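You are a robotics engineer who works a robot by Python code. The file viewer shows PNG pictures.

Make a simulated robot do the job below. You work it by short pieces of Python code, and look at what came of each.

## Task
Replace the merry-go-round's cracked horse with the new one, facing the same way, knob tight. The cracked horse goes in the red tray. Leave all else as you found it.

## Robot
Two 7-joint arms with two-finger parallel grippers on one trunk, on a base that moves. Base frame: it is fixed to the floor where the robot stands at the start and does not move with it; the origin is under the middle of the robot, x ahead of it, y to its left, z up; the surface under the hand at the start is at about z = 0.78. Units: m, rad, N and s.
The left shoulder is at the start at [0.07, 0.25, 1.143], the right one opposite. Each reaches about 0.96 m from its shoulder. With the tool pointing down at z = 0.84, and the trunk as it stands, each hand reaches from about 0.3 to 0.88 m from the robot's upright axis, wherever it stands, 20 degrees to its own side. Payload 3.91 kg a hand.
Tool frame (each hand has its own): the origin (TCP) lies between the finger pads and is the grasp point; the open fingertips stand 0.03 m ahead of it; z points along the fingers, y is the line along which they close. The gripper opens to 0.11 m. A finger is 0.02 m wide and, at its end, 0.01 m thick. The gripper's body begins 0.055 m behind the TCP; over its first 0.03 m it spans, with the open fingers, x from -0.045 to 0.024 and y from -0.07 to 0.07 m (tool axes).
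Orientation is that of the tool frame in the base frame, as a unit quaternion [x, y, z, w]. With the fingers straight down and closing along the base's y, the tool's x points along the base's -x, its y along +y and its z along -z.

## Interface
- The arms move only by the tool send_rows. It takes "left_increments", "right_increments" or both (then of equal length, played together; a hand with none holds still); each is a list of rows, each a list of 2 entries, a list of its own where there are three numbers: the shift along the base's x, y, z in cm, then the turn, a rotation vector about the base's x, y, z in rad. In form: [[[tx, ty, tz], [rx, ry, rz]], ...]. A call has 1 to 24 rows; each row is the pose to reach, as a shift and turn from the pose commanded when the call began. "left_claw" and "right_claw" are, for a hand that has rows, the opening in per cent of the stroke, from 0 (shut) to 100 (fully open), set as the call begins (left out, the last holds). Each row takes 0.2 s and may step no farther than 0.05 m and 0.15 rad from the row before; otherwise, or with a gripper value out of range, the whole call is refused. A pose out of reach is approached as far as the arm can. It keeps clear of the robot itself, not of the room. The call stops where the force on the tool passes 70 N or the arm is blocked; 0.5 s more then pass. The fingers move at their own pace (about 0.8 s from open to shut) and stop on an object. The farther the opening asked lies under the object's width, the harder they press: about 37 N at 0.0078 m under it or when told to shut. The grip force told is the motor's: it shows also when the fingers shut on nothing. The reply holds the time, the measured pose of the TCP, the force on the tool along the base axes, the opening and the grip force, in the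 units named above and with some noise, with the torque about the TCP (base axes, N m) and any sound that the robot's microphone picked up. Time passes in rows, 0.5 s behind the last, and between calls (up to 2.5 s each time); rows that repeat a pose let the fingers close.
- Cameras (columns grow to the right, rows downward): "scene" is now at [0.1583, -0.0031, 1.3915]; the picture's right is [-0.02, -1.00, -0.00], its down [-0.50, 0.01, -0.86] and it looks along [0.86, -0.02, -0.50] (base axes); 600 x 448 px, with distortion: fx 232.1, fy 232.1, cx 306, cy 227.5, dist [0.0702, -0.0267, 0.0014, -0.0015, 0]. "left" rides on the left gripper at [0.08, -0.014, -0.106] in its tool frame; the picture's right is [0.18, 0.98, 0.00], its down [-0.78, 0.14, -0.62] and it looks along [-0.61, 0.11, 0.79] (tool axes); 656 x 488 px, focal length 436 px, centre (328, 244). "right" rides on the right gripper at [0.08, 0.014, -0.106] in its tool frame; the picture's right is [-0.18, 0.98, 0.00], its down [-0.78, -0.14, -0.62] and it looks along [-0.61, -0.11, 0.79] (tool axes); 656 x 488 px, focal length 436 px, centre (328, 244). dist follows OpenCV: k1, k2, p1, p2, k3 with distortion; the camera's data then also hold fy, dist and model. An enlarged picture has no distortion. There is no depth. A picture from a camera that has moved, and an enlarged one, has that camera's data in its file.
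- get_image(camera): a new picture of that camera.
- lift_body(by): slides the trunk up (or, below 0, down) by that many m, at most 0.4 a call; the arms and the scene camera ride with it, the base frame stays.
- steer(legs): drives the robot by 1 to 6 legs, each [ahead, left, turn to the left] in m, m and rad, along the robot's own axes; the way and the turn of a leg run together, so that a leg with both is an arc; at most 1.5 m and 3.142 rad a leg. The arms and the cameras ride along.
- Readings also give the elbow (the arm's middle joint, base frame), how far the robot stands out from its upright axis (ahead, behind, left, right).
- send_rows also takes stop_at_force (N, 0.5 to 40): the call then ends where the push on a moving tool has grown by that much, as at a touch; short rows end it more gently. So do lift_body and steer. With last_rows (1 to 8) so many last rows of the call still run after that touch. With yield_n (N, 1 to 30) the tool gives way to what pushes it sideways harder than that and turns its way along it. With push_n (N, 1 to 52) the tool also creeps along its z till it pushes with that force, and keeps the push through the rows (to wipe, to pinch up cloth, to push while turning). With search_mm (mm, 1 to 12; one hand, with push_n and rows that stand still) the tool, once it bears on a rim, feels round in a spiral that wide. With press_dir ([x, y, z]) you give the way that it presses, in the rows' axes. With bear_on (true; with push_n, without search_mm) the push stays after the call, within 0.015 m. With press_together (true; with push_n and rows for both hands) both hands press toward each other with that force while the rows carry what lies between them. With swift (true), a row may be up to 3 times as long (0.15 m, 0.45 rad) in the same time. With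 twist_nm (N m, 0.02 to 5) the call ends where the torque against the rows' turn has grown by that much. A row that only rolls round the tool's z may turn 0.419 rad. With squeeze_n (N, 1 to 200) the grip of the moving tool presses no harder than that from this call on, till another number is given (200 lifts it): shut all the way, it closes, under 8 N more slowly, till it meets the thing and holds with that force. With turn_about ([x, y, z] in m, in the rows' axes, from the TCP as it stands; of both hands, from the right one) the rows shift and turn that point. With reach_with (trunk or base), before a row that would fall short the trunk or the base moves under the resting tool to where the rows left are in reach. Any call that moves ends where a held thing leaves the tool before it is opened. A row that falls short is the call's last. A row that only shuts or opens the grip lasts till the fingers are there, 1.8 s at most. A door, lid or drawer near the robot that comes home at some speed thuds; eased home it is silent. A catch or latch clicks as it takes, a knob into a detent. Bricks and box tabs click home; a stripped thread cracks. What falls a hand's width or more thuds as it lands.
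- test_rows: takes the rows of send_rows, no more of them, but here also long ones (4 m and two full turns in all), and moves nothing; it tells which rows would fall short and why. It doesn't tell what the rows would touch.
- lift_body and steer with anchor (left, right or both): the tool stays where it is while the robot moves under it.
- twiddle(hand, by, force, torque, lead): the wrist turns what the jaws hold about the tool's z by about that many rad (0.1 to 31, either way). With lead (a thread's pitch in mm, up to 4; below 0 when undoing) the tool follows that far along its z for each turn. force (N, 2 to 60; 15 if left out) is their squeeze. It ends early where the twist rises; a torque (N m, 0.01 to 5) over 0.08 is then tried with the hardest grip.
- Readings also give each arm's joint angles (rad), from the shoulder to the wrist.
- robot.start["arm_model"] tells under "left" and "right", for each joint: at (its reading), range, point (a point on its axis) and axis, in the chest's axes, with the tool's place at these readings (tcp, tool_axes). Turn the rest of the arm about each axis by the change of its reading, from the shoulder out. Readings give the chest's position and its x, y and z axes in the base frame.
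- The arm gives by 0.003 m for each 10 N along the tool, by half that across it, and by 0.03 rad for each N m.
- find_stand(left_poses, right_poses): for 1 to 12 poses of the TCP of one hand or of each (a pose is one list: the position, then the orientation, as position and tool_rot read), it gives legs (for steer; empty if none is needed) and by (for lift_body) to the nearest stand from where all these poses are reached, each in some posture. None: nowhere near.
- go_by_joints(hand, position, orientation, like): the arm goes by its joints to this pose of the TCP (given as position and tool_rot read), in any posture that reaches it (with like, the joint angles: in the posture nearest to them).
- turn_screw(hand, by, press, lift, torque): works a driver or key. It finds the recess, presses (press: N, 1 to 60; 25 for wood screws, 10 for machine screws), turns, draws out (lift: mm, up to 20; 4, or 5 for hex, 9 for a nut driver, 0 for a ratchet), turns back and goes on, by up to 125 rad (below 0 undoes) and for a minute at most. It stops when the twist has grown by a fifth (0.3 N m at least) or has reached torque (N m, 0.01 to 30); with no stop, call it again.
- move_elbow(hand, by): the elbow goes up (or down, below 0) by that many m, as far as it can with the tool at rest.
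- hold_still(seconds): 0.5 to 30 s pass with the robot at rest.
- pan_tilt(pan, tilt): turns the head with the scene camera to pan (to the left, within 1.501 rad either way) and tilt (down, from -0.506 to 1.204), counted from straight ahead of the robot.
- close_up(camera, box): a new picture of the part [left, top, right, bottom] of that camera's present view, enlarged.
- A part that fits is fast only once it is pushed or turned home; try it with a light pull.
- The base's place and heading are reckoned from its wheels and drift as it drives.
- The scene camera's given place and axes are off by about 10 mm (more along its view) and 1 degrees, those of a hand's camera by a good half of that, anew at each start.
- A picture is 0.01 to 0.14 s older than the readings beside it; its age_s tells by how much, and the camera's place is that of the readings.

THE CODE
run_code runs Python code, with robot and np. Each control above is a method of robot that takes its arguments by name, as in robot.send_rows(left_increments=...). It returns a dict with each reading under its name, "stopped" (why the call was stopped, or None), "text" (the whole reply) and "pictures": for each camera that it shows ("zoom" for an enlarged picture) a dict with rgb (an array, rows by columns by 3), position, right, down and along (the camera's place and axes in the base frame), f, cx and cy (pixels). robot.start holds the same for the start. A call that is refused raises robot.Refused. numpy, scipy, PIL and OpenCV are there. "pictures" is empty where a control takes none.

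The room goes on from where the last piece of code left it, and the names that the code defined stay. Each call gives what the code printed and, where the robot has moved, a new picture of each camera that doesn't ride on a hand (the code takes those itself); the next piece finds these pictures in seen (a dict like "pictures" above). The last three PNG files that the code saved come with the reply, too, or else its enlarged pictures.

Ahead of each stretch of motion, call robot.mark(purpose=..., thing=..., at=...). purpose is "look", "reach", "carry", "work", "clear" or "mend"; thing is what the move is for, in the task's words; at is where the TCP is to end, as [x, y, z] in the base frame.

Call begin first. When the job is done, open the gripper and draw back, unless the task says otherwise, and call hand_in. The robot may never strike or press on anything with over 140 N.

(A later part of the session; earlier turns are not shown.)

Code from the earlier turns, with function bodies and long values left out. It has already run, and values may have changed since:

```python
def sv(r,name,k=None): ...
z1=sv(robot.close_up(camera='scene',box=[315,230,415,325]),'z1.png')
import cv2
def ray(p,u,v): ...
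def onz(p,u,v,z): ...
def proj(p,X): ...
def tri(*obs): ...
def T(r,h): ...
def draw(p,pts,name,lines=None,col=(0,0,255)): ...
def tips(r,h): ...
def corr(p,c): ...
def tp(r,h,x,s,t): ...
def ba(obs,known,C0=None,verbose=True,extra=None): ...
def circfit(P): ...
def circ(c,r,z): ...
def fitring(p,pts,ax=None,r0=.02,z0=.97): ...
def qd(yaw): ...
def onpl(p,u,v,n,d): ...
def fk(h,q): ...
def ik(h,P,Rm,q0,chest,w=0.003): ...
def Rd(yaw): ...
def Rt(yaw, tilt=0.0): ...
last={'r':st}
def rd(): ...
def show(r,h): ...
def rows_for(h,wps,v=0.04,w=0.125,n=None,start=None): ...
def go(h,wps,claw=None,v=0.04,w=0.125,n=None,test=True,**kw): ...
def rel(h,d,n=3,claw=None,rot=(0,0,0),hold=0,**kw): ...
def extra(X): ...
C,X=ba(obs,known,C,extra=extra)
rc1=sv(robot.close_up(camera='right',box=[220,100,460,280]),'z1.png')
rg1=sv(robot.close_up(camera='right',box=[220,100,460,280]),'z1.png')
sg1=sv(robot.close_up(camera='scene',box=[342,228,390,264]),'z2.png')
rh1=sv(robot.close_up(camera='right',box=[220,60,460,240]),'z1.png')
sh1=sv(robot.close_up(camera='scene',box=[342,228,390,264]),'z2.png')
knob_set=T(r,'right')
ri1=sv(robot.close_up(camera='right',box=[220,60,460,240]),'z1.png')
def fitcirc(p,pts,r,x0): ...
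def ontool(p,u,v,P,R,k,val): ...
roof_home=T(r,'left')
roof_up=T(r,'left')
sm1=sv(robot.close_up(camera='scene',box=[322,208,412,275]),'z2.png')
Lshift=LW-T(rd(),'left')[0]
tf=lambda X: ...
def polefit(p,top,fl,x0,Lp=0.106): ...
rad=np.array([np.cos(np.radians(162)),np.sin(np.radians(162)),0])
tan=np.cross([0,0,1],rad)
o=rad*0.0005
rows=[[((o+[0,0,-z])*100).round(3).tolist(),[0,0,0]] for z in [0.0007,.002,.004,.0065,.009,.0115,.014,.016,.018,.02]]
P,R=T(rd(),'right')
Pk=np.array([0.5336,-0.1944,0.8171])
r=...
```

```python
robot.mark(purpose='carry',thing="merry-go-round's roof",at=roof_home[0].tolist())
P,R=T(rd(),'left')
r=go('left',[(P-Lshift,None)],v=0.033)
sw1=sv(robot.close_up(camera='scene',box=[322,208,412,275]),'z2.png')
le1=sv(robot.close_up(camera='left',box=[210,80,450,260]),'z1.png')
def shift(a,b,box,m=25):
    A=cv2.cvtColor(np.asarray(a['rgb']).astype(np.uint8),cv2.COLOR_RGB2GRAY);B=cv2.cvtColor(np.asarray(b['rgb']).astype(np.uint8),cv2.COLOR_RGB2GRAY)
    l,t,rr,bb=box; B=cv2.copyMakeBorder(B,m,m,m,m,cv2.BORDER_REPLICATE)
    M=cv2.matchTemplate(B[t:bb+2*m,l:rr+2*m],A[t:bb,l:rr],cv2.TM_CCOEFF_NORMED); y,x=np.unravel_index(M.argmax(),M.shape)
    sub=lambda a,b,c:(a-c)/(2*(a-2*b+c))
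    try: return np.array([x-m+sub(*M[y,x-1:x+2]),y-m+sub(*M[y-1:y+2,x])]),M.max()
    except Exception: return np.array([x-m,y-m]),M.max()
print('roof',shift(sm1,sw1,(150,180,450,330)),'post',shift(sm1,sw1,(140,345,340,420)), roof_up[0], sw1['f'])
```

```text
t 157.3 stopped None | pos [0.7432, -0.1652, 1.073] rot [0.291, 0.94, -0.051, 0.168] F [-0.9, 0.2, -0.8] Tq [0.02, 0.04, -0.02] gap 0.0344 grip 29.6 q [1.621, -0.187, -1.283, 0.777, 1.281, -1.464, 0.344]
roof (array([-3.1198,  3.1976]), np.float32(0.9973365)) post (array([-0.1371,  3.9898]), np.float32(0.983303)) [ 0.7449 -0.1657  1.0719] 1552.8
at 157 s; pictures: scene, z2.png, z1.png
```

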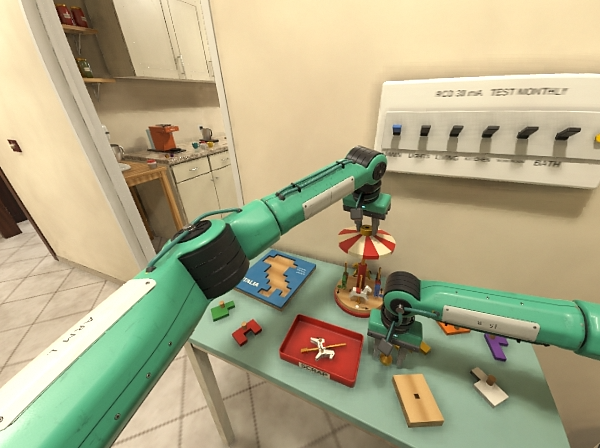

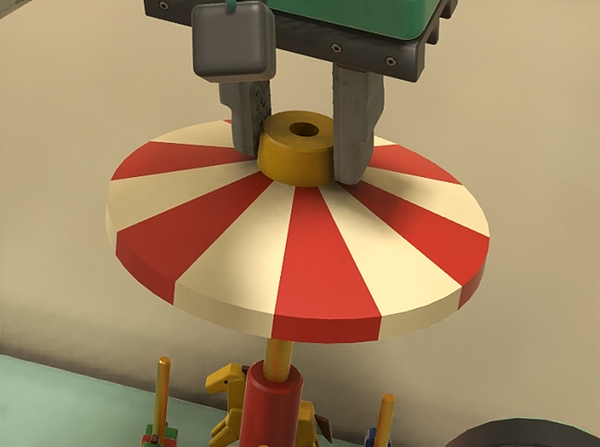

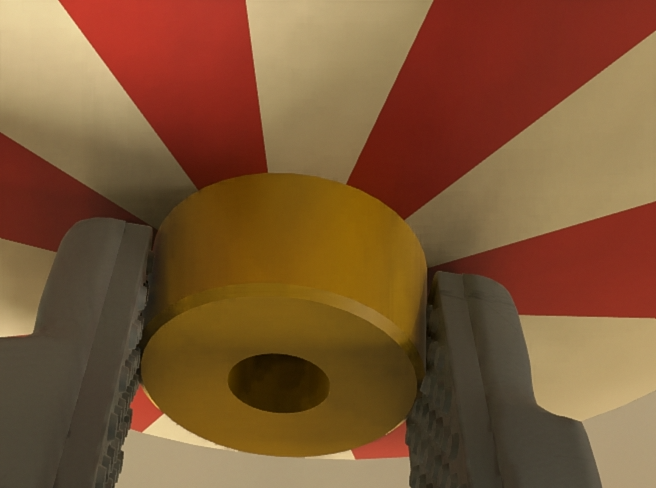

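```python
o=np.array([0.0008,-0.0008,0])
zs=[.005,.012,.018,.022,.026,.030,.034,.039,.046,.054,.062,.069,.074,.077,.079,.081,.083,.085]
rows=[[((o+[0,0,-z])*100).round(3).tolist(),[0,0,0]] for z in zs]
r=robot.send_rows(left_increments=rows,stop_at_force=5); last['r']=r; show(r,'left'); print(roof_home[0])
lf1=sv(robot.close_up(camera='left',box=[210,80,450,260]),'z1.png')
sx2=sv(robot.close_up(camera='scene',box=[315,230,415,325]),'z3.png')
```

```text
t 162.0 stopped stopped in row 18 (left hand): the force on the tool changed by as much as was asked; the commanded pose now lies on the row's line, as far along as the tool got | pos [0.7436, -0.1668, 0.992] rot [0.291, 0.94, -0.052, 0.167] F [-1.3, 0.2, 0.3] Tq [0.0, 0.04, -0.01] gap 0.0344 grip 29.8 q [1.515, -0.169, -1.346, 0.817, 1.241, -1.37, 0.37]
[ 0.744  -0.1654  0.9925]
at 162 s; pictures: scene, z1.png, z3.png
```

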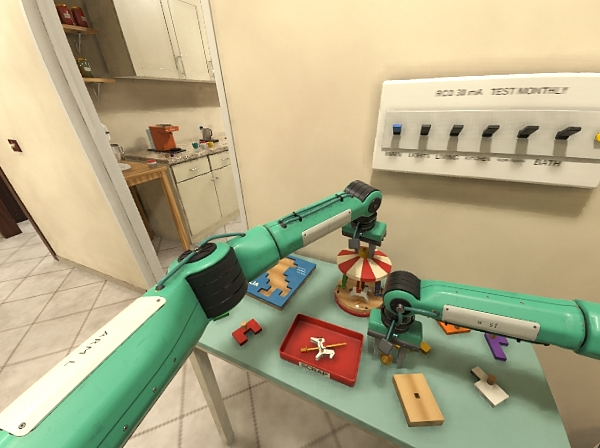

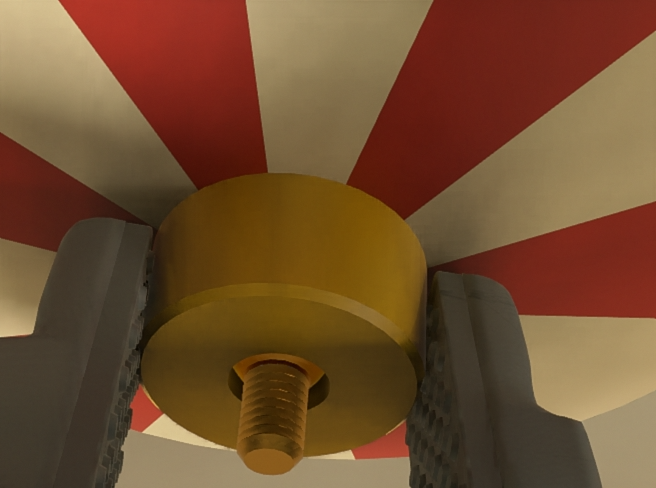

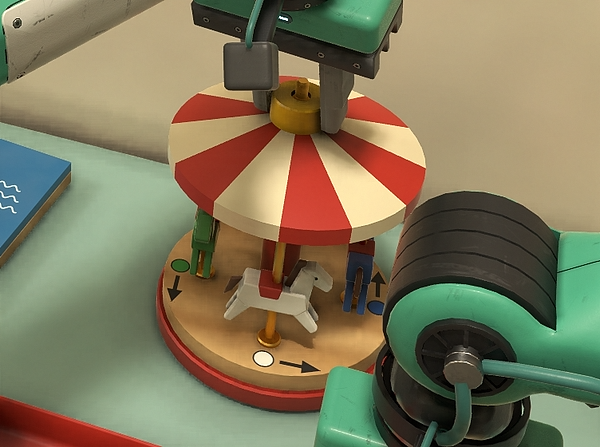

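```python
P,R=T(rd(),'left')
robot.mark(purpose='clear',thing="merry-go-round's roof",at=[0.60,0.12,1.03])
r=rel('left',[0,0,0],n=1,claw=52)
r=go('left',[(P-R.apply([0,0,0.045]),R),([0.60,0.12,1.03],Rt(-0.9,0.35))],v=0.035)
lg=sv(robot.get_image(camera='left'),'l.png')
# knob place from the right camera, against the reference taken when it was set down
ru1=sv(robot.close_up(camera='right',box=[220,60,460,240]),'z1.png')
RU1=corr(ru1,C['right']); RI1=corr(ri1,C['right'])
Pk0,Rk0=knob_set
b0=onz(RI1,302,418,Pk0[2]-0.0075); b1=onz(RU1,316,368,Pk0[2]-0.0075); print(b0,b1,Rk0.inv().apply(b0-Pk0),T(rd(),'right')[0])
```

```text
t 162.5 stopped None | pos [0.7459, -0.1651, 0.9932] rot [0.291, 0.941, -0.052, 0.167] F [-0.7, -0.2, 0.0] Tq [-0.03, 0.02, 0.01] gap 0.0575 grip 0.1 q [1.515, -0.168, -1.344, 0.817, 1.241, -1.372, 0.368]
t 166.3 stopped None | pos [0.5999, 0.1191, 1.0287] rot [0.429, 0.886, -0.077, 0.157] F [-0.2, 0.5, 0.0] Tq [-0.02, -0.03, 0.0] gap 0.0575 grip 0.2 q [1.415, 0.675, -1.201, 1.855, 1.44, -1.52, 0.236]
[ 0.5328 -0.1926  0.8096] [ 0.5333 -0.193   0.8096] [0.0017 0.0015 0.0075] [ 0.5335 -0.1943  0.8307]
at 166 s; pictures: scene, l.png, z1.png
```

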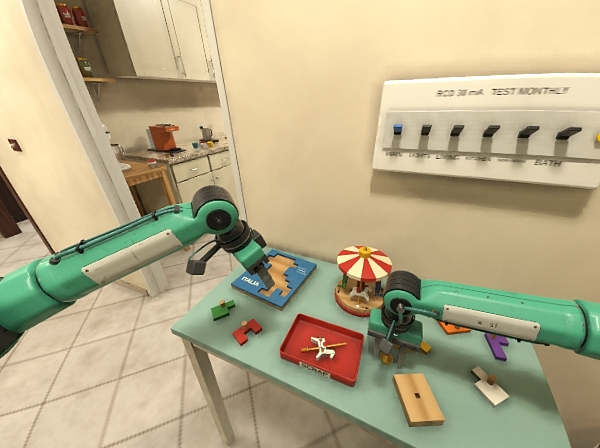

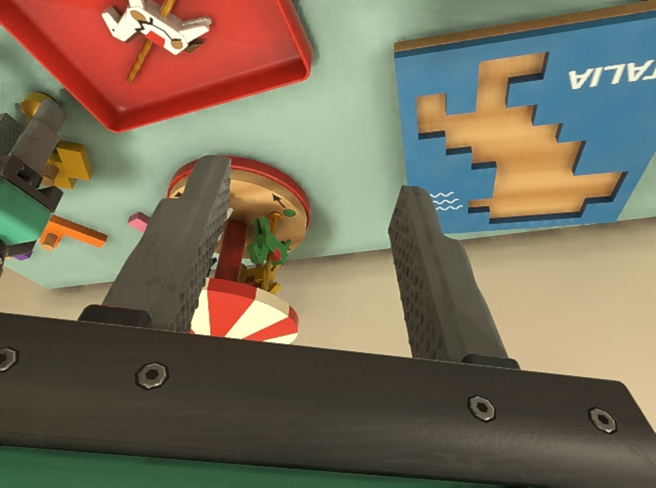

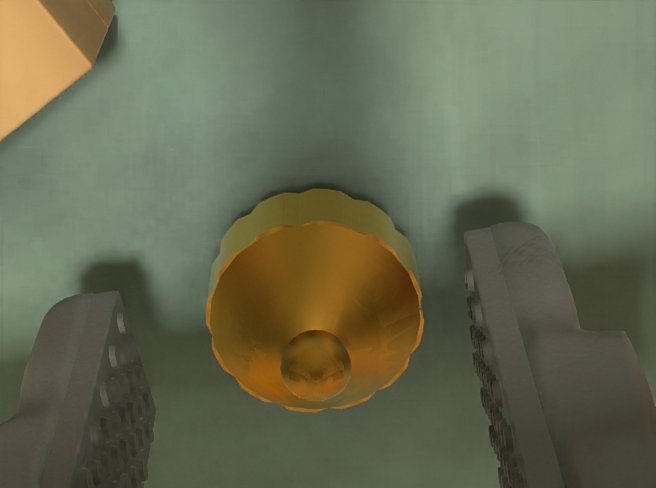

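```python
robot.mark(purpose='reach',thing='knob',at=[0.5335,-0.1945,0.8165])
r=go('right',[([0.5335,-0.1945,0.8162],None)],n=3,claw=34)
r=rel('right',[0,0,0],n=1,claw=0,squeeze_n=25)
rv1=sv(robot.close_up(camera='right',box=[220,60,460,240]),'z3.png'); knob_grip=T(r,'right')
assert 0.026<r['right_finger_gap']<0.032
AX=np.array([0.7505,-0.1720])
robot.mark(purpose='carry',thing='knob',at=[*AX,1.018])
r=go('right',[([0.537,-0.194,0.885],Rt(-0.38)),([0.625,-0.185,1.025],Rt(-0.18)),([0.735,-0.173,1.042],Rt(0.03)),([*AX,1.031],Rt(0.034))],v=0.033)
rw1=sv(robot.close_up(camera='right',box=[220,60,460,240]),'z1.png'); rw_r=r
sy1=sv(robot.close_up(camera='scene',box=[342,228,390,264]),'z2.png')
```

```text
t 167.2 stopped None | pos [0.5328, -0.1953, 0.8148] rot [0.196, 0.981, -0.001, -0.001] F [-0.7, 0.4, -0.1] Tq [-0.02, 0.0, 0.0] gap 0.0378 grip 0.0 q [1.309, 0.782, -1.611, 1.894, -1.82, 1.421, -1.611]
t 168.1 stopped None | pos [0.5326, -0.1952, 0.8152] rot [0.195, 0.981, -0.001, -0.003] F [0.1, -0.3, 0.6] Tq [0.04, 0.0, -0.02] gap 0.0278 grip 22.2 q [1.311, 0.782, -1.609, 1.894, -1.819, 1.421, -1.613]
t 171.6 stopped None | pos [0.7503, -0.1711, 1.0305] rot [-0.013, 1.0, 0.003, 0.003] F [-0.7, 0.0, -0.2] Tq [0.03, -0.02, 0.0] gap 0.0278 grip 21.3 q [1.632, 0.396, -1.459, 1.072, -1.588, 1.705, -2.492]
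at 172 s; pictures: scene, z3.png, z1.png, z2.png
```

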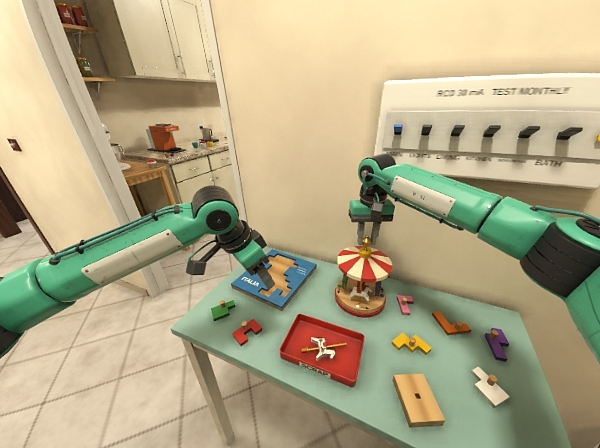

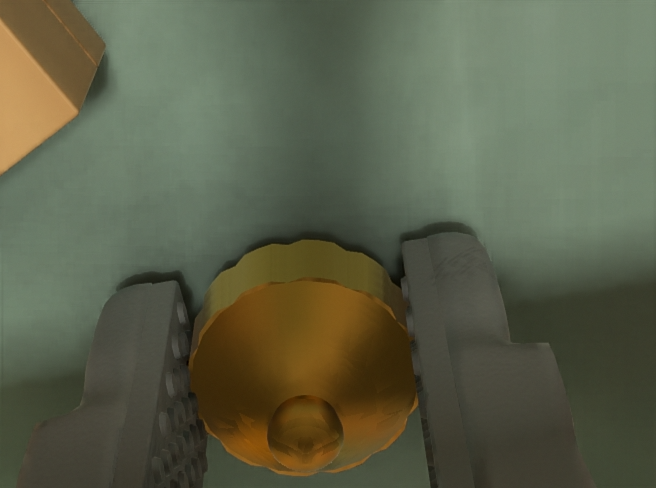

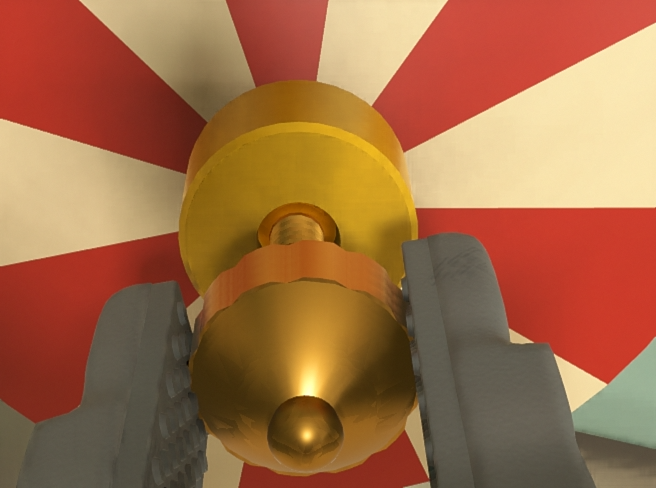

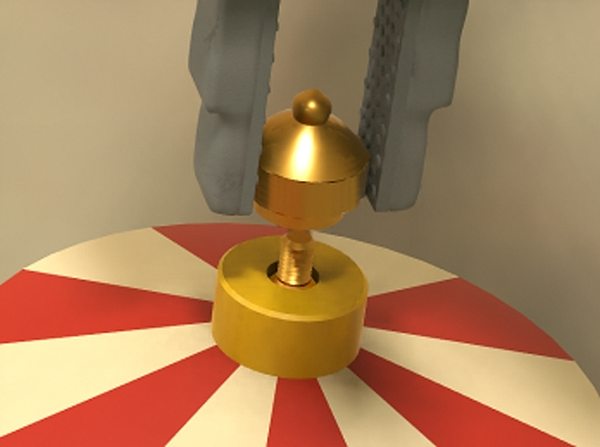

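```python
RW1=corr(rw1,C['right']); SY1=corr(sy1,C['scene']); RG1=corr(rg1,C['right']); SG1=corr(sg1,C['scene']); RH1=corr(rh1,C['right']); SH1=corr(sh1,C['scene']); RC1=corr(rc1,C['right'])
zc_=.975
def rep(nm,p,col,ball,zb_):
    c,rr,_=circfit([onz(p,u,v,zc_) for u,v in col]); print(nm,c,round(rr,4),[((onz(p,*ball,zb_+d)[:2]-c)*1e3).round(1) for d in(-.001,0,.001)])
rep('tight',RC1,[(167,172),(200,107),(250,73),(298,63),(350,75),(395,108),(415,135)],(301,310),1.003)
rep('off',RG1,[(183,140),(205,85),(250,50),(301,39),(355,50),(400,83),(425,128)],(302,308),1.003+.0125)
rep('up',RH1,[(190,200),(212,138),(255,102),(302,92),(352,103),(395,142),(413,195)],(302,418),1.003+.0355)
zb_=1.003+(1.0305-1.0097)+(0.8171-0.8152)
rep('now',RW1,[(179,230),(202,170),(247,133),(298,122),(352,133),(397,170),(417,230)],(305,433),zb_)
for nm,p,h,b,z in[('off',SG1,(292.5,274),(314.5,146),1.0155),('up',SH1,(292.5,274),(323.5,66),1.0385),('now',SY1,(293,273),(312,108),zb_)]:
    c=onz(p,*h,zc_); print(nm,c,[((onz(p,*b,z+d)-c)[:2]*1e3).round(1) for d in(-.001,0,.001)])
```

```text
tight [ 0.7492 -0.1704] 0.0171 [array([ 0.5, -1.1]), array([ 0.5, -0.4]), array([0.4, 0.2])]
off [ 0.7486 -0.17  ] 0.0176 [array([-0.9, -0.5]), array([-1.5, -0.4]), array([-2.2, -0.3])]
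up [ 0.7504 -0.171 ] 0.0176 [array([-1.6, -0.3]), array([-2.3, -0.2]), array([-3. , -0.1])]
now [ 0.7495 -0.1705] 0.0176 [array([-0. ,  0.5]), array([-0.8,  0.6]), array([-1.5,  0.7])]
off [ 0.7511 -0.172   0.975 ] [array([-3.9,  0.1]), array([-5.5,  0.6]), array([-7.1,  1.1])]
up [ 0.7511 -0.1721  0.975 ] [array([-5.6,  1. ]), array([-7.2,  1.5]), array([-8.9,  2.1])]
now [ 0.7515 -0.172   0.975 ] [array([-3.7,  1.9]), array([-5.4,  2.4]), array([-7. ,  2.9])]
at 172 s; pictures: none, as the robot has not moved
```

```python
o=np.array([-0.0003,-0.0011,0])
zs=[.002,.005,.007,.009,.011,.013,.015,.0165,.018,.0195,.021]
rows=[[((o+[0,0,-z])*100).round(3).tolist(),[0,0,0]] for z in zs]
r=robot.send_rows(right_increments=rows,stop_at_force=3); last['r']=r; show(r,'right')
rx1=sv(robot.close_up(camera='right',box=[220,100,460,280]),'z1.png'); rx_r=r
sz1=sv(robot.close_up(camera='scene',box=[342,228,390,264]),'z2.png')
```

```text
t 173.2 stopped stopped in row 6 (right hand): the force on the tool changed by as much as was asked; the commanded pose now lies on the row's line, as far along as the tool got | pos [0.752, -0.1728, 1.0239] rot [-0.013, 1.0, 0.003, 0.003] F [0.8, -0.4, 0.5] Tq [-0.03, -0.01, -0.02] gap 0.0278 grip 21.9 q [1.623, 0.4, -1.463, 1.072, -1.593, 1.695, -2.492]
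at 173 s; pictures: scene, z1.png, z2.png
```

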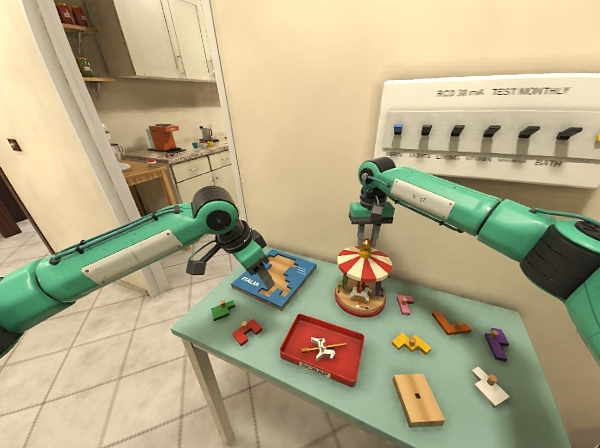

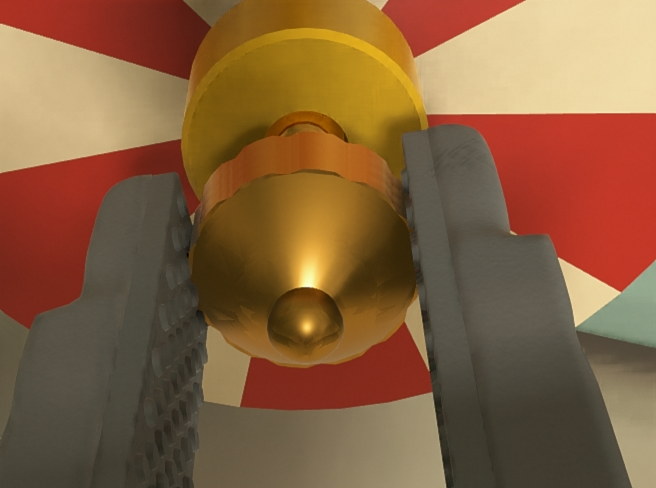

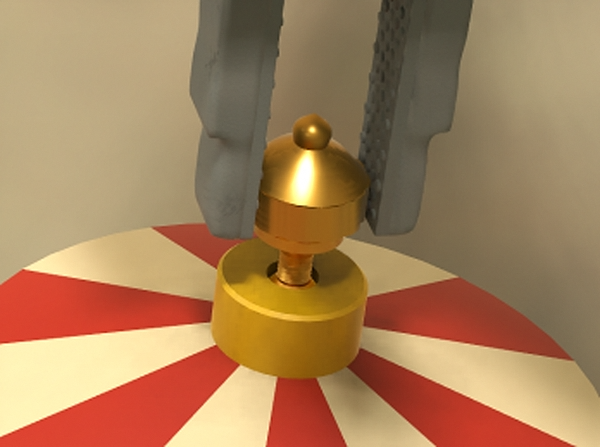

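```python
robot.mark(purpose='work',thing='knob',at=[*AX,1.016])
r=rel('right',[-0.002,0,0],n=4,hold=6,push_n=2.5)
print(r['text'][-400:])
ry1=sv(robot.close_up(camera='right',box=[220,100,460,280]),'z1.png'); ry_r=r
sz2=sv(robot.close_up(camera='scene',box=[342,228,390,264]),'z2.png')
```

```text
t 175.3 stopped None | pos [0.7476, -0.1718, 1.0222] rot [-0.014, 1.0, 0.003, 0.002] F [-1.3, 2.1, 1.4] Tq [0.07, 0.04, 0.0] gap 0.0278 grip 22.4 q [1.62, 0.407, -1.461, 1.087, -1.59, 1.693, -2.487]
.693, -2.487]
right_elbow: [0.4441, -0.3926, 1.1664]
right joints allow a turn about the tool's z of: [5.411, -0.349]
trunk travel left (down, up): [-0.581, 0.359]
robot x, y, heading: [-0.0007, 0.0001, -0.004]
stands out: [0.802, 0.29, 0.566, 0.467]
chest position: [0.005, 0.0006, 1.1455]
chest axes: [[1.0, 0.0, -0.0043], [0.0, 1.0, -0.0005], [0.0043, 0.0005, 1.0]]
head pan, tilt: [-0.019, 0.524]
at 175 s; pictures: scene, z1.png, z2.png
```

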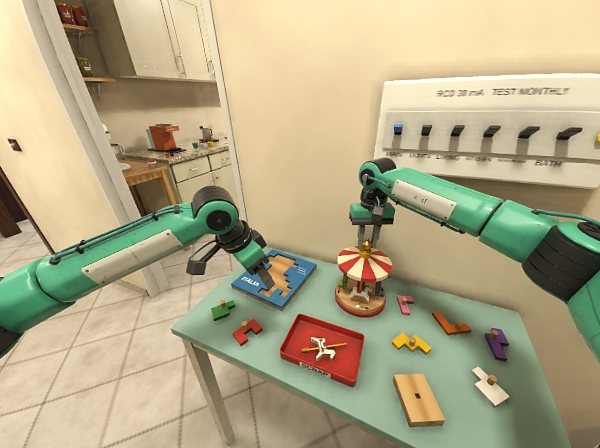

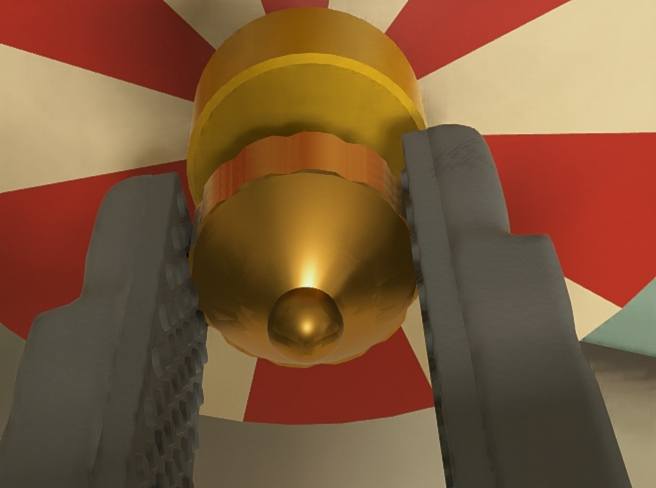

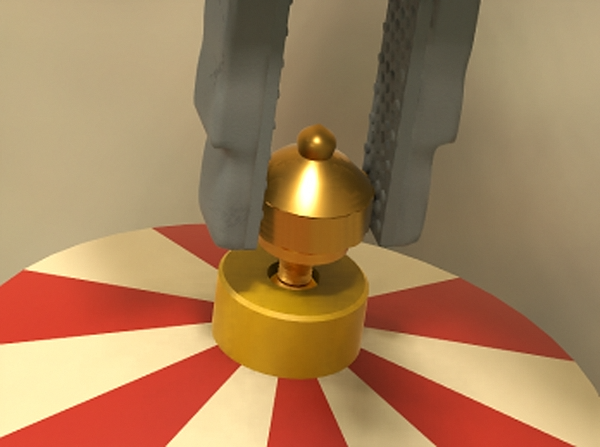

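```python
rows=[[[0,0.07,0],[0,0,-0.2*i]] for i in range(1,11)]
r=robot.send_rows(right_increments=rows,push_n=4,twist_nm=0.25); last['r']=r; show(r,'right')
rz1=sv(robot.close_up(camera='right',box=[220,100,460,280]),'z1.png'); rz_r=r
sz3=sv(robot.close_up(camera='scene',box=[342,228,390,264]),'z2.png')
sz4=sv(robot.close_up(camera='scene',box=[315,230,415,325]),'z3.png')
```

```text
t 177.9 stopped None | pos [0.7504, -0.1728, 1.0172] rot [0.834, 0.552, 0.002, 0.001] F [3.9, 1.7, 2.2] Tq [-0.03, -0.14, 0.04] gap 0.0278 grip 22.1 q [1.607, 0.4, -1.449, 1.08, -1.613, 1.7, -0.49]
at 178 s; pictures: scene, z1.png, z2.png, z3.png
```

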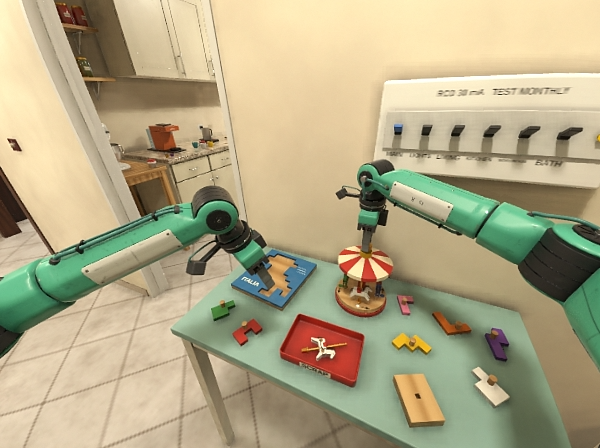

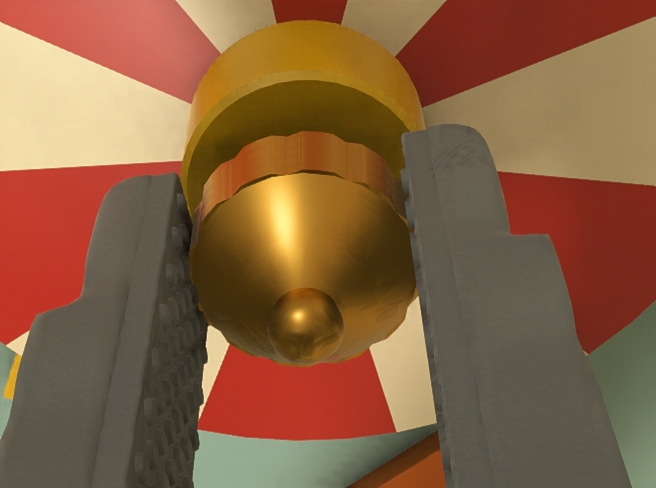

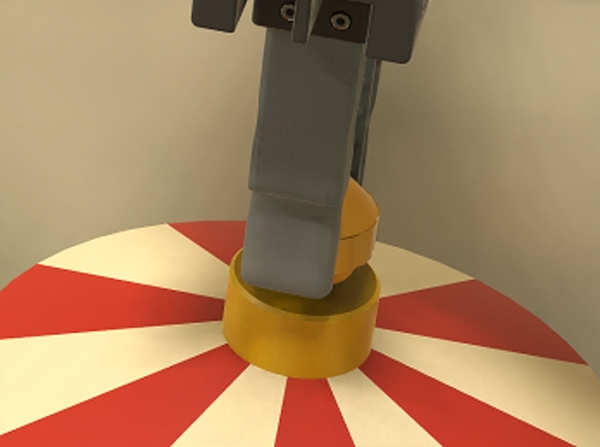

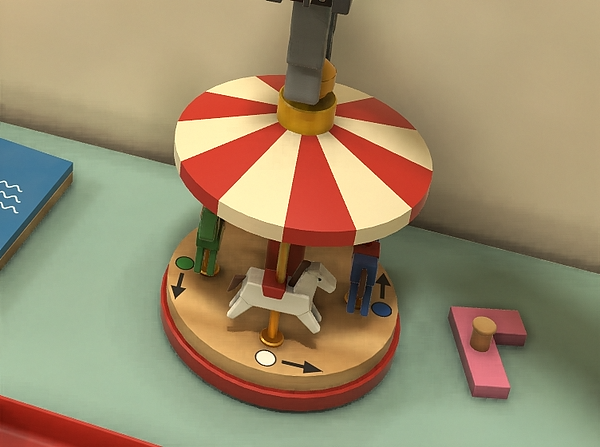

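```python
P,R=T(rd(),'right')
o=R.apply([-0.0012,0,0])+[0.0003,0,0.0005]
rows=[[[0,0,0],[0,0,0]]]*2+[[(o*100*min(1,i/3)).round(3).tolist(),[0,0,0.34*i]] for i in range(1,6)]
r=robot.send_rows(right_increments=rows,right_claw=38); last['r']=r; show(r,'right')
ra3=sv(robot.close_up(camera='right',box=[220,100,460,280]),'z1.png'); ra3_r=r
sz5=sv(robot.close_up(camera='scene',box=[342,228,390,264]),'z2.png')
```

```text
t 181.1 stopped None | pos [0.7488, -0.1737, 1.0147] rot [0.131, 0.991, 0.0, 0.001] F [0.6, -0.1, -0.1] Tq [0.04, 0.03, 0.02] gap 0.0417 grip 0.1 q [1.609, 0.405, -1.461, 1.086, -1.602, 1.691, -2.197]
at 181 s; pictures: scene, z1.png, z2.png
```

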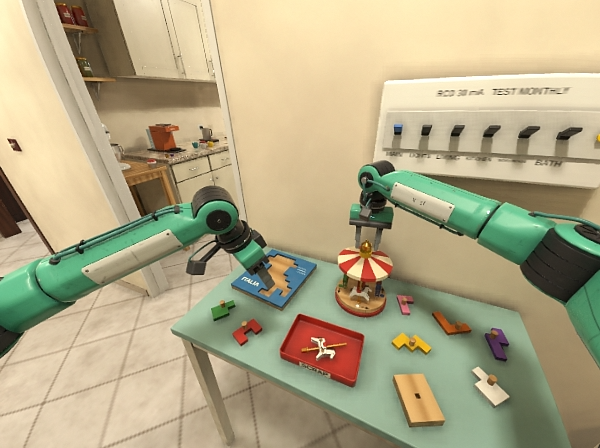

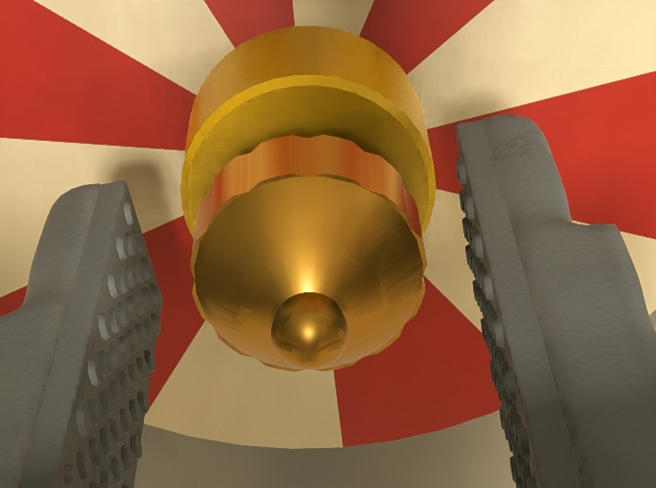

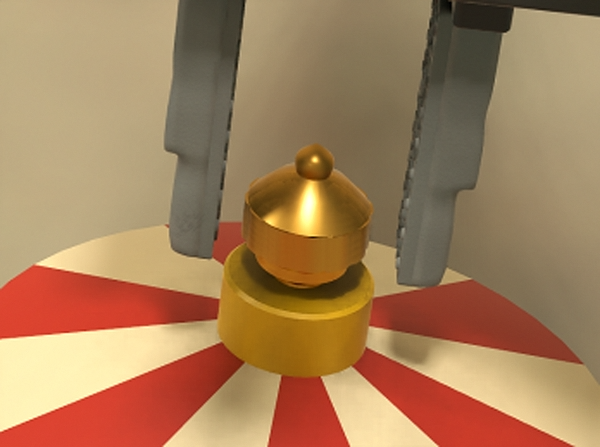

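```python
P,R=T(rd(),'right')
robot.mark(purpose='work',thing='knob',at=[0.75,-0.173,1.0095])
r=rel('right',R.apply([-0.0005,0.0007,0]),n=1,hold=3,claw=0,squeeze_n=20)
r=robot.twiddle(hand='right',by=20,force=15,lead=1.25); last['r']=r; show(r,'right'); print(r['text'][-200:])
rb3=sv(robot.close_up(camera='right',box=[220,100,460,280]),'z1.png'); rb3_r=r
sz6=sv(robot.close_up(camera='scene',box=[342,228,390,264]),'z2.png')
sz7=sv(robot.close_up(camera='scene',box=[315,230,415,325]),'z3.png')
```

```text
t 182.7 stopped None | pos [0.749, -0.1729, 1.015] rot [0.135, 0.991, 0.0, 0.001] F [-0.9, -0.6, 0.0] Tq [-0.04, 0.01, 0.0] gap 0.0289 grip 18.6 q [1.609, 0.401, -1.463, 1.084, -1.604, 1.691, -2.19]
t 223.4 stopped None | pos [0.7529, -0.1729, 1.0107] rot [0.758, -0.653, 0.005, 0.001] F [-0.7, 1.1, -0.1] Tq [0.02, 0.01, 0.0] gap 0.0446 grip 0.0 q [1.569, 0.393, -1.393, 1.075, -1.67, 1.723, 2.093]
, 0.464]
chest position: [0.0056, 0.0003, 1.1467]
chest axes: [[1.0, 0.0001, -0.0048], [-0.0001, 1.0, -0.0003], [0.0048, 0.0003, 1.0]]
head pan, tilt: [-0.019, 0.524]
fingers rolled: 20.001
strokes: 7
at 223 s; pictures: scene, z1.png, z2.png, z3.png
```

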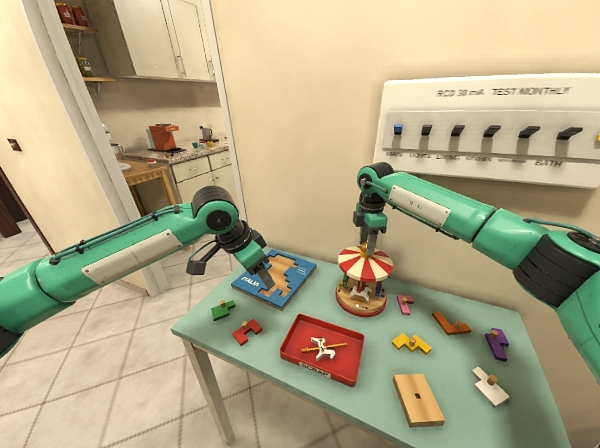

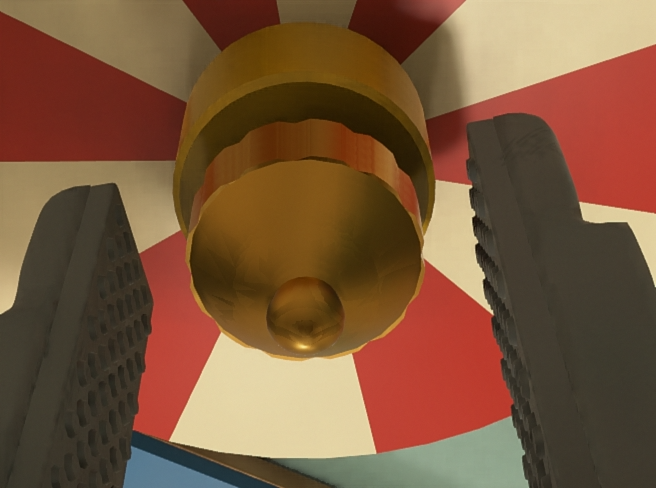

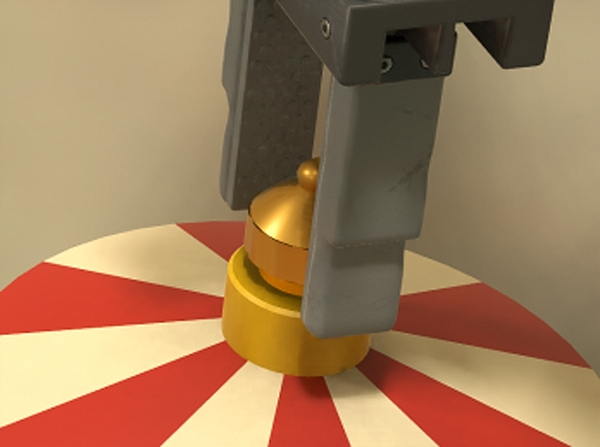

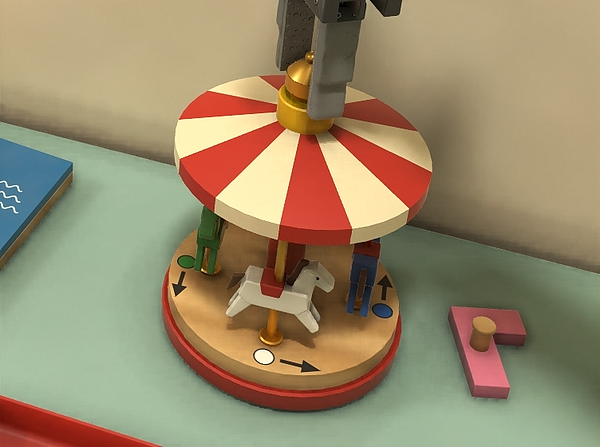

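```python
r=robot.twiddle(hand='right',by=12,force=15,lead=1.25); last['r']=r; show(r,'right'); print(r['text'][-300:])
rc3=sv(robot.close_up(camera='right',box=[220,100,460,280]),'z1.png'); rc3_r=r
sz8=sv(robot.close_up(camera='scene',box=[342,228,390,264]),'z2.png')
sz9=sv(robot.close_up(camera='scene',box=[315,230,415,325]),'z3.png')
```

```text
t 286.1 stopped None | pos [0.7511, -0.1738, 1.0071] rot [0.409, 0.912, -0.002, 0.002] F [0.2, -0.3, -0.8] Tq [-0.01, -0.01, 0.01] gap 0.0437 grip 0.1 q [1.593, 0.4, -1.452, 1.08, -1.621, 1.693, -1.621]
(down, up): [-0.581, 0.359]
robot x, y, heading: [-0.0007, 0.0001, -0.004]
stands out: [0.808, 0.29, 0.566, 0.465]
chest position: [0.0056, 0.0002, 1.1467]
chest axes: [[1.0, 0.0, -0.0048], [0.0, 1.0, -0.0002], [0.0048, 0.0002, 1.0]]
head pan, tilt: [-0.019, 0.524]
fingers rolled: 11.973
strokes: 13
at 286 s; pictures: scene, z1.png, z2.png, z3.png
```

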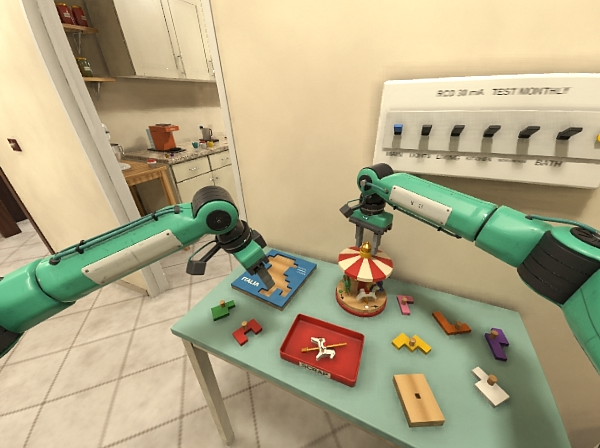

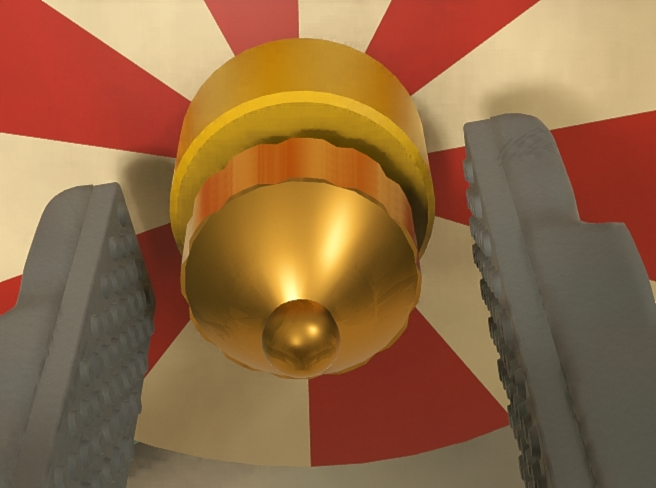

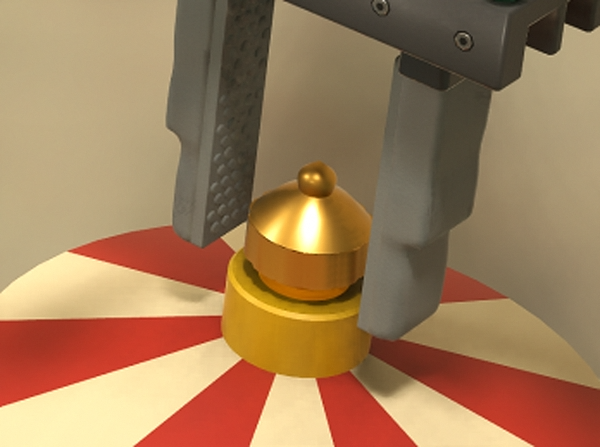

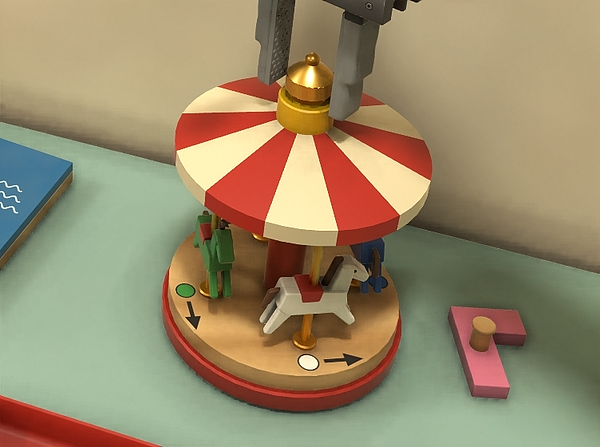

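```python
def heading(p,dot,a0,a1,ball):
    q=corr(p,C['scene']); c=onz(q,*ball,1.002); d=onz(q,*dot,.812)-c; a=onz(q,*a1,.812)-onz(q,*a0,.812)
    return c[:2],np.degrees(np.arctan2(d[1],d[0]))%360,np.degrees(np.arctan2(a[1],a[0]))%360
print('start',heading(z1,(245,350),(261,355),(300,368),(304.5,55.5)))
print('before',heading(sz7,(263.5,356.5),(280,360),(320,369),(310,57)))
print('now',heading(sz9,(308,362),(325,361),(364,358),(312,59)))
print(rc3_r['text'])
lh=sv(robot.close_up(camera='left',box=[120,140,400,350]),'z1.png')
sz10=sv(robot.close_up(camera='scene',box=[328,275,392,323]),'z2.png')
```

```text
start (array([ 0.7518, -0.1708]), np.float64(152.581524330968), np.float64(244.00233828158375))
before (array([ 0.7543, -0.1735]), np.float64(160.07801262496758), np.float64(252.0176591438722))
now (array([ 0.752 , -0.1743]), np.float64(182.09558896545965), np.float64(274.45075294239143))
time: 286.1
left_position: [0.6001, 0.1191, 1.0286]
left_tool_rot: [0.429, 0.886, -0.076, 0.158]
left_force: [-0.3, -0.9, -0.5]
left_mean force: [0.0, 0.38, -0.06]
left_torque: [-0.02, 0.02, 0.0]
left_finger_gap: 0.0575
left_gripper_force: 0.0
left_joint angles: [1.415, 0.677, -1.201, 1.857, 1.438, -1.52, 0.237]
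left_elbow: [0.3886, 0.4855, 1.1017]
right_position: [0.7511, -0.1738, 1.0071]
right_tool_rot: [0.409, 0.912, -0.002, 0.002]
right_force: [0.2, -0.3, -0.8]
right_mean force: [0.14, 0.03, -1.26]
right_torque: [-0.01, -0.01, 0.01]
right_finger_gap: 0.0437
right_gripper_force: 0.1
right_joint angles: [1.593, 0.4, -1.452, 1.08, -1.621, 1.693, -1.621]
right_elbow: [0.4465, -0.3869, 1.1572]
trunk travel left (down, up): [-0.581, 0.359]
robot x, y, heading: [-0.0007, 0.0001, -0.004]
stands out: [0.808, 0.29, 0.566, 0.465]
chest position: [0.0056, 0.0002, 1.1467]
chest axes: [[1.0, 0.0, -0.0048], [0.0, 1.0, -0.0002], [0.0048, 0.0002, 1.0]]
head pan, tilt: [-0.019, 0.524]
fingers rolled: 11.973
strokes: 13
at 286 s; pictures: z1.png, z2.png
```

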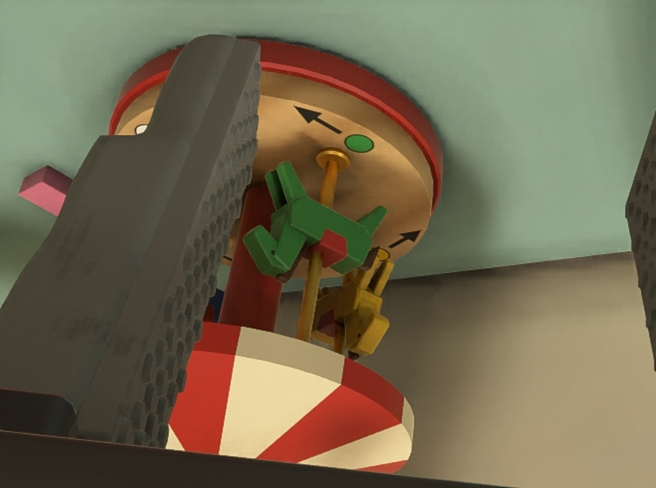

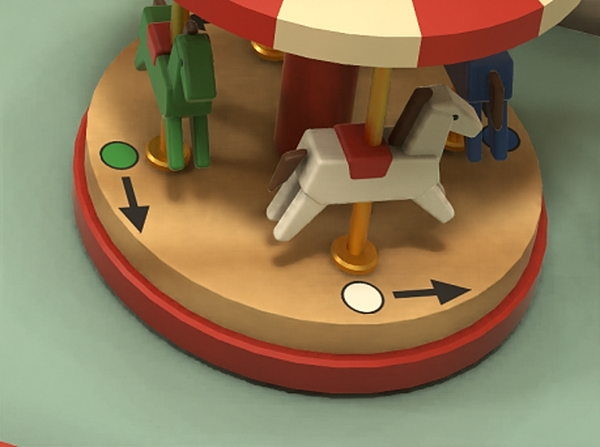

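```python
robot.mark(purpose='mend',thing='knob',at=[0.751,-0.174,1.0085])
r=rel('right',[0,0,0.0012],n=1,hold=3,claw=0,squeeze_n=35)
rd3=sv(robot.close_up(camera='right',box=[220,100,460,280]),'z2.png')
r=rel('right',[0,0,0],n=5,rot=(0,0,-0.24),twist_nm=0.35)
re3=sv(robot.close_up(camera='right',box=[220,100,460,280]),'z1.png')
sz11=sv(robot.close_up(camera='scene',box=[315,230,415,325]),'z3.png')
print(r['text'][-200:])
```

```text
t 287.1 stopped None | pos [0.7502, -0.1737, 1.0076] rot [0.409, 0.912, -0.002, 0.004] F [-1.1, -0.6, -0.1] Tq [-0.13, 0.1, 0.01] gap 0.0276 grip 36.6 q [1.595, 0.401, -1.452, 1.082, -1.623, 1.691, -1.62]
t 289.1 stopped None | pos [0.75, -0.1736, 1.0076] rot [0.517, 0.856, -0.002, 0.002] F [-0.6, -1.4, -0.5] Tq [0.05, 0.0, 0.04] gap 0.0276 grip 37.2 q [1.593, 0.4, -1.449, 1.082, -1.623, 1.695, -1.375]
001, -0.004]
stands out: [0.811, 0.29, 0.565, 0.465]
chest position: [0.0057, 0.0, 1.1467]
chest axes: [[1.0, 0.0, -0.0049], [0.0, 1.0, -0.0001], [0.0049, 0.0001, 1.0]]
head pan, tilt: [-0.019, 0.524]
at 289 s; pictures: scene, z2.png, z1.png, z3.png
```

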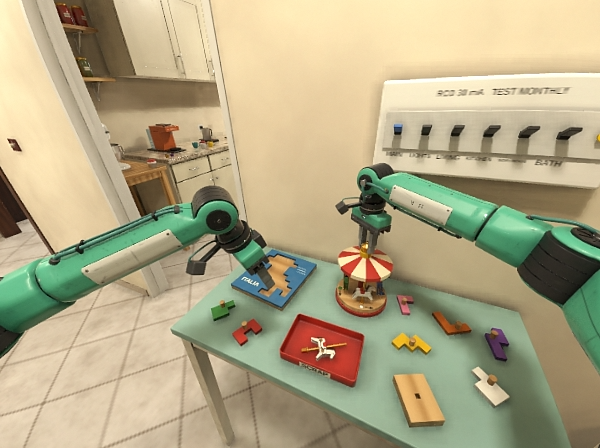

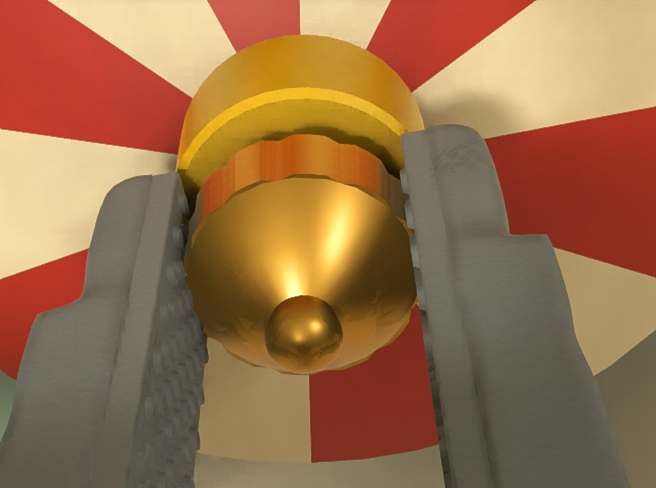

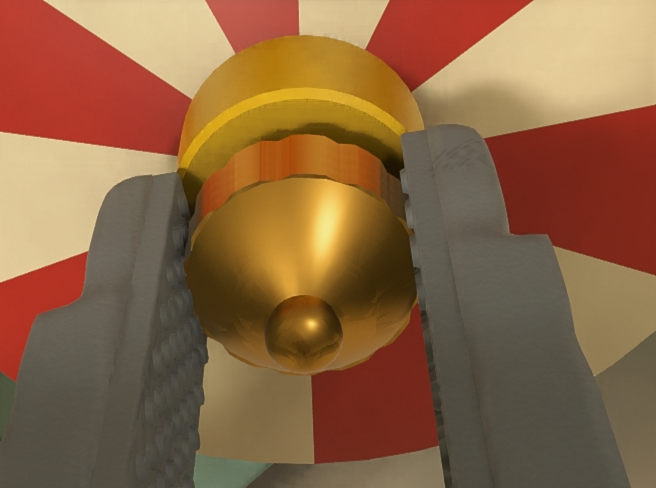

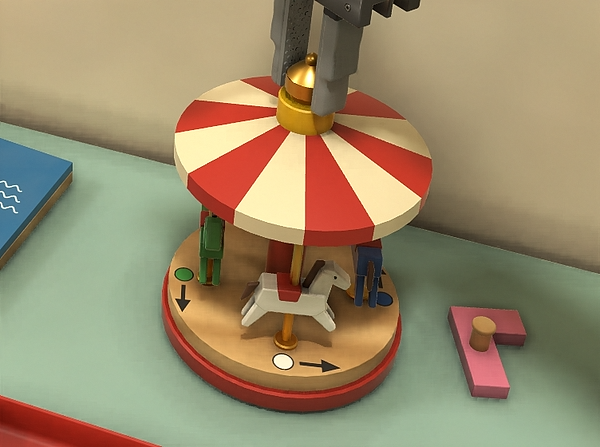

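```python
robot.mark(purpose='work',thing='knob',at=[0.750,-0.174,1.007])
rows=[[[0,0,0],[0,0,0]]]*5+[[[0,0,0],[0,0,-0.035*i]] for i in range(1,8)]
r=robot.send_rows(right_increments=rows,push_n=10,twist_nm=0.3); last['r']=r; show(r,'right')
rf3=sv(robot.close_up(camera='right',box=[220,100,460,280]),'z1.png')
sz12=sv(robot.close_up(camera='scene',box=[315,230,415,325]),'z3.png')
print(r['text'][-300:])
```

```text
t 291.0 stopped stopped in row 7 (right hand): the torque grew by the amount asked; the commanded pose is now the measured one | pos [0.7503, -0.1738, 1.0075] rot [0.52, 0.854, -0.001, 0.005] F [-0.4, -1.0, 0.6] Tq [0.04, -0.25, 0.03] gap 0.0277 grip 36.9 q [1.593, 0.4, -1.449, 1.082, -1.627, 1.693, -1.367]
004]
stands out: [0.811, 0.29, 0.565, 0.465]
chest position: [0.0055, -0.0001, 1.1465]
chest axes: [[1.0, 0.0, -0.0046], [0.0, 1.0, 0.0], [0.0046, 0.0, 1.0]]
head pan, tilt: [-0.019, 0.524]
stopped in row 7 (right hand): the torque grew by the amount asked; the commanded pose is now the measured one
at 291 s; pictures: scene, z1.png, z3.png
```

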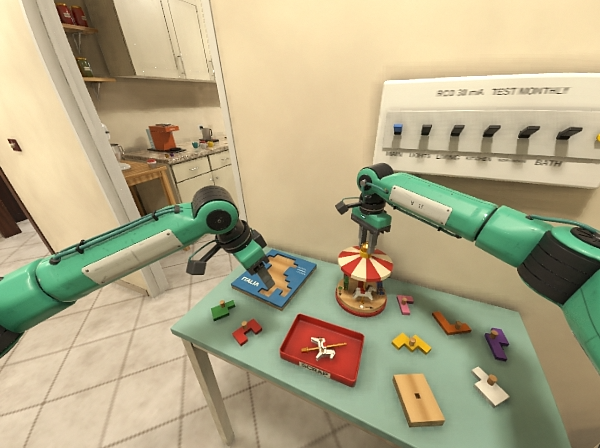

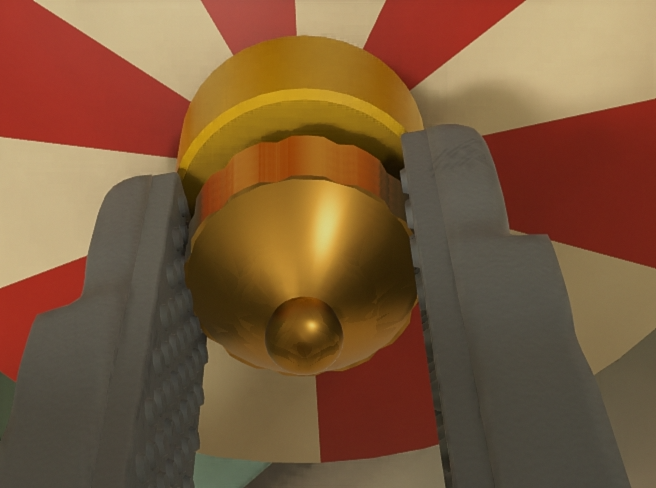

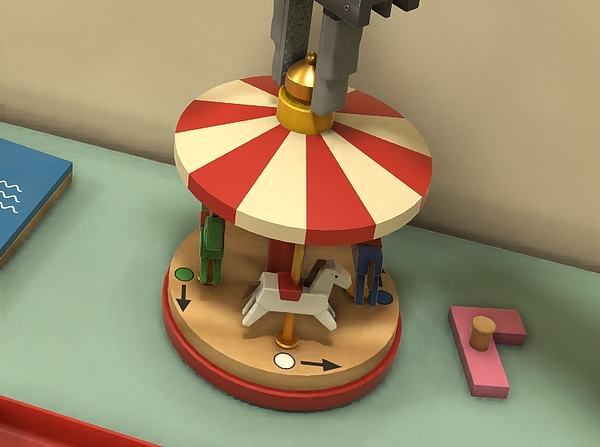

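```python
print(heading(sz12,(285,361),(301,362),(342,367),(311,59)))
robot.mark(purpose='mend',thing='merry-go-round',at=[0.750,-0.174,1.0075])
r=rel('right',[0,0,0],n=5,rot=(0,0,-0.29),twist_nm=0.45)
rg3=sv(robot.close_up(camera='right',box=[220,100,460,280]),'z1.png')
sz13=sv(robot.close_up(camera='scene',box=[315,230,415,325]),'z3.png')
print(r['text'][-200:])
```

```text
(array([ 0.7518, -0.1739]), np.float64(170.5696365485218), np.float64(259.7933772717353))
t 293.6 stopped None | pos [0.7504, -0.1734, 1.0074] rot [0.635, 0.772, -0.003, 0.004] F [-1.3, 1.9, 1.9] Tq [-0.08, -0.17, 0.04] gap 0.0277 grip 37.1 q [1.592, 0.398, -1.447, 1.077, -1.63, 1.696, -1.087]
1, -0.004]
stands out: [0.81, 0.29, 0.566, 0.464]
chest position: [0.0049, 0.0006, 1.1459]
chest axes: [[1.0, 0.0, -0.0043], [0.0, 1.0, -0.0003], [0.0043, 0.0003, 1.0]]
head pan, tilt: [-0.019, 0.524]
at 294 s; pictures: scene, z1.png, z3.png
```

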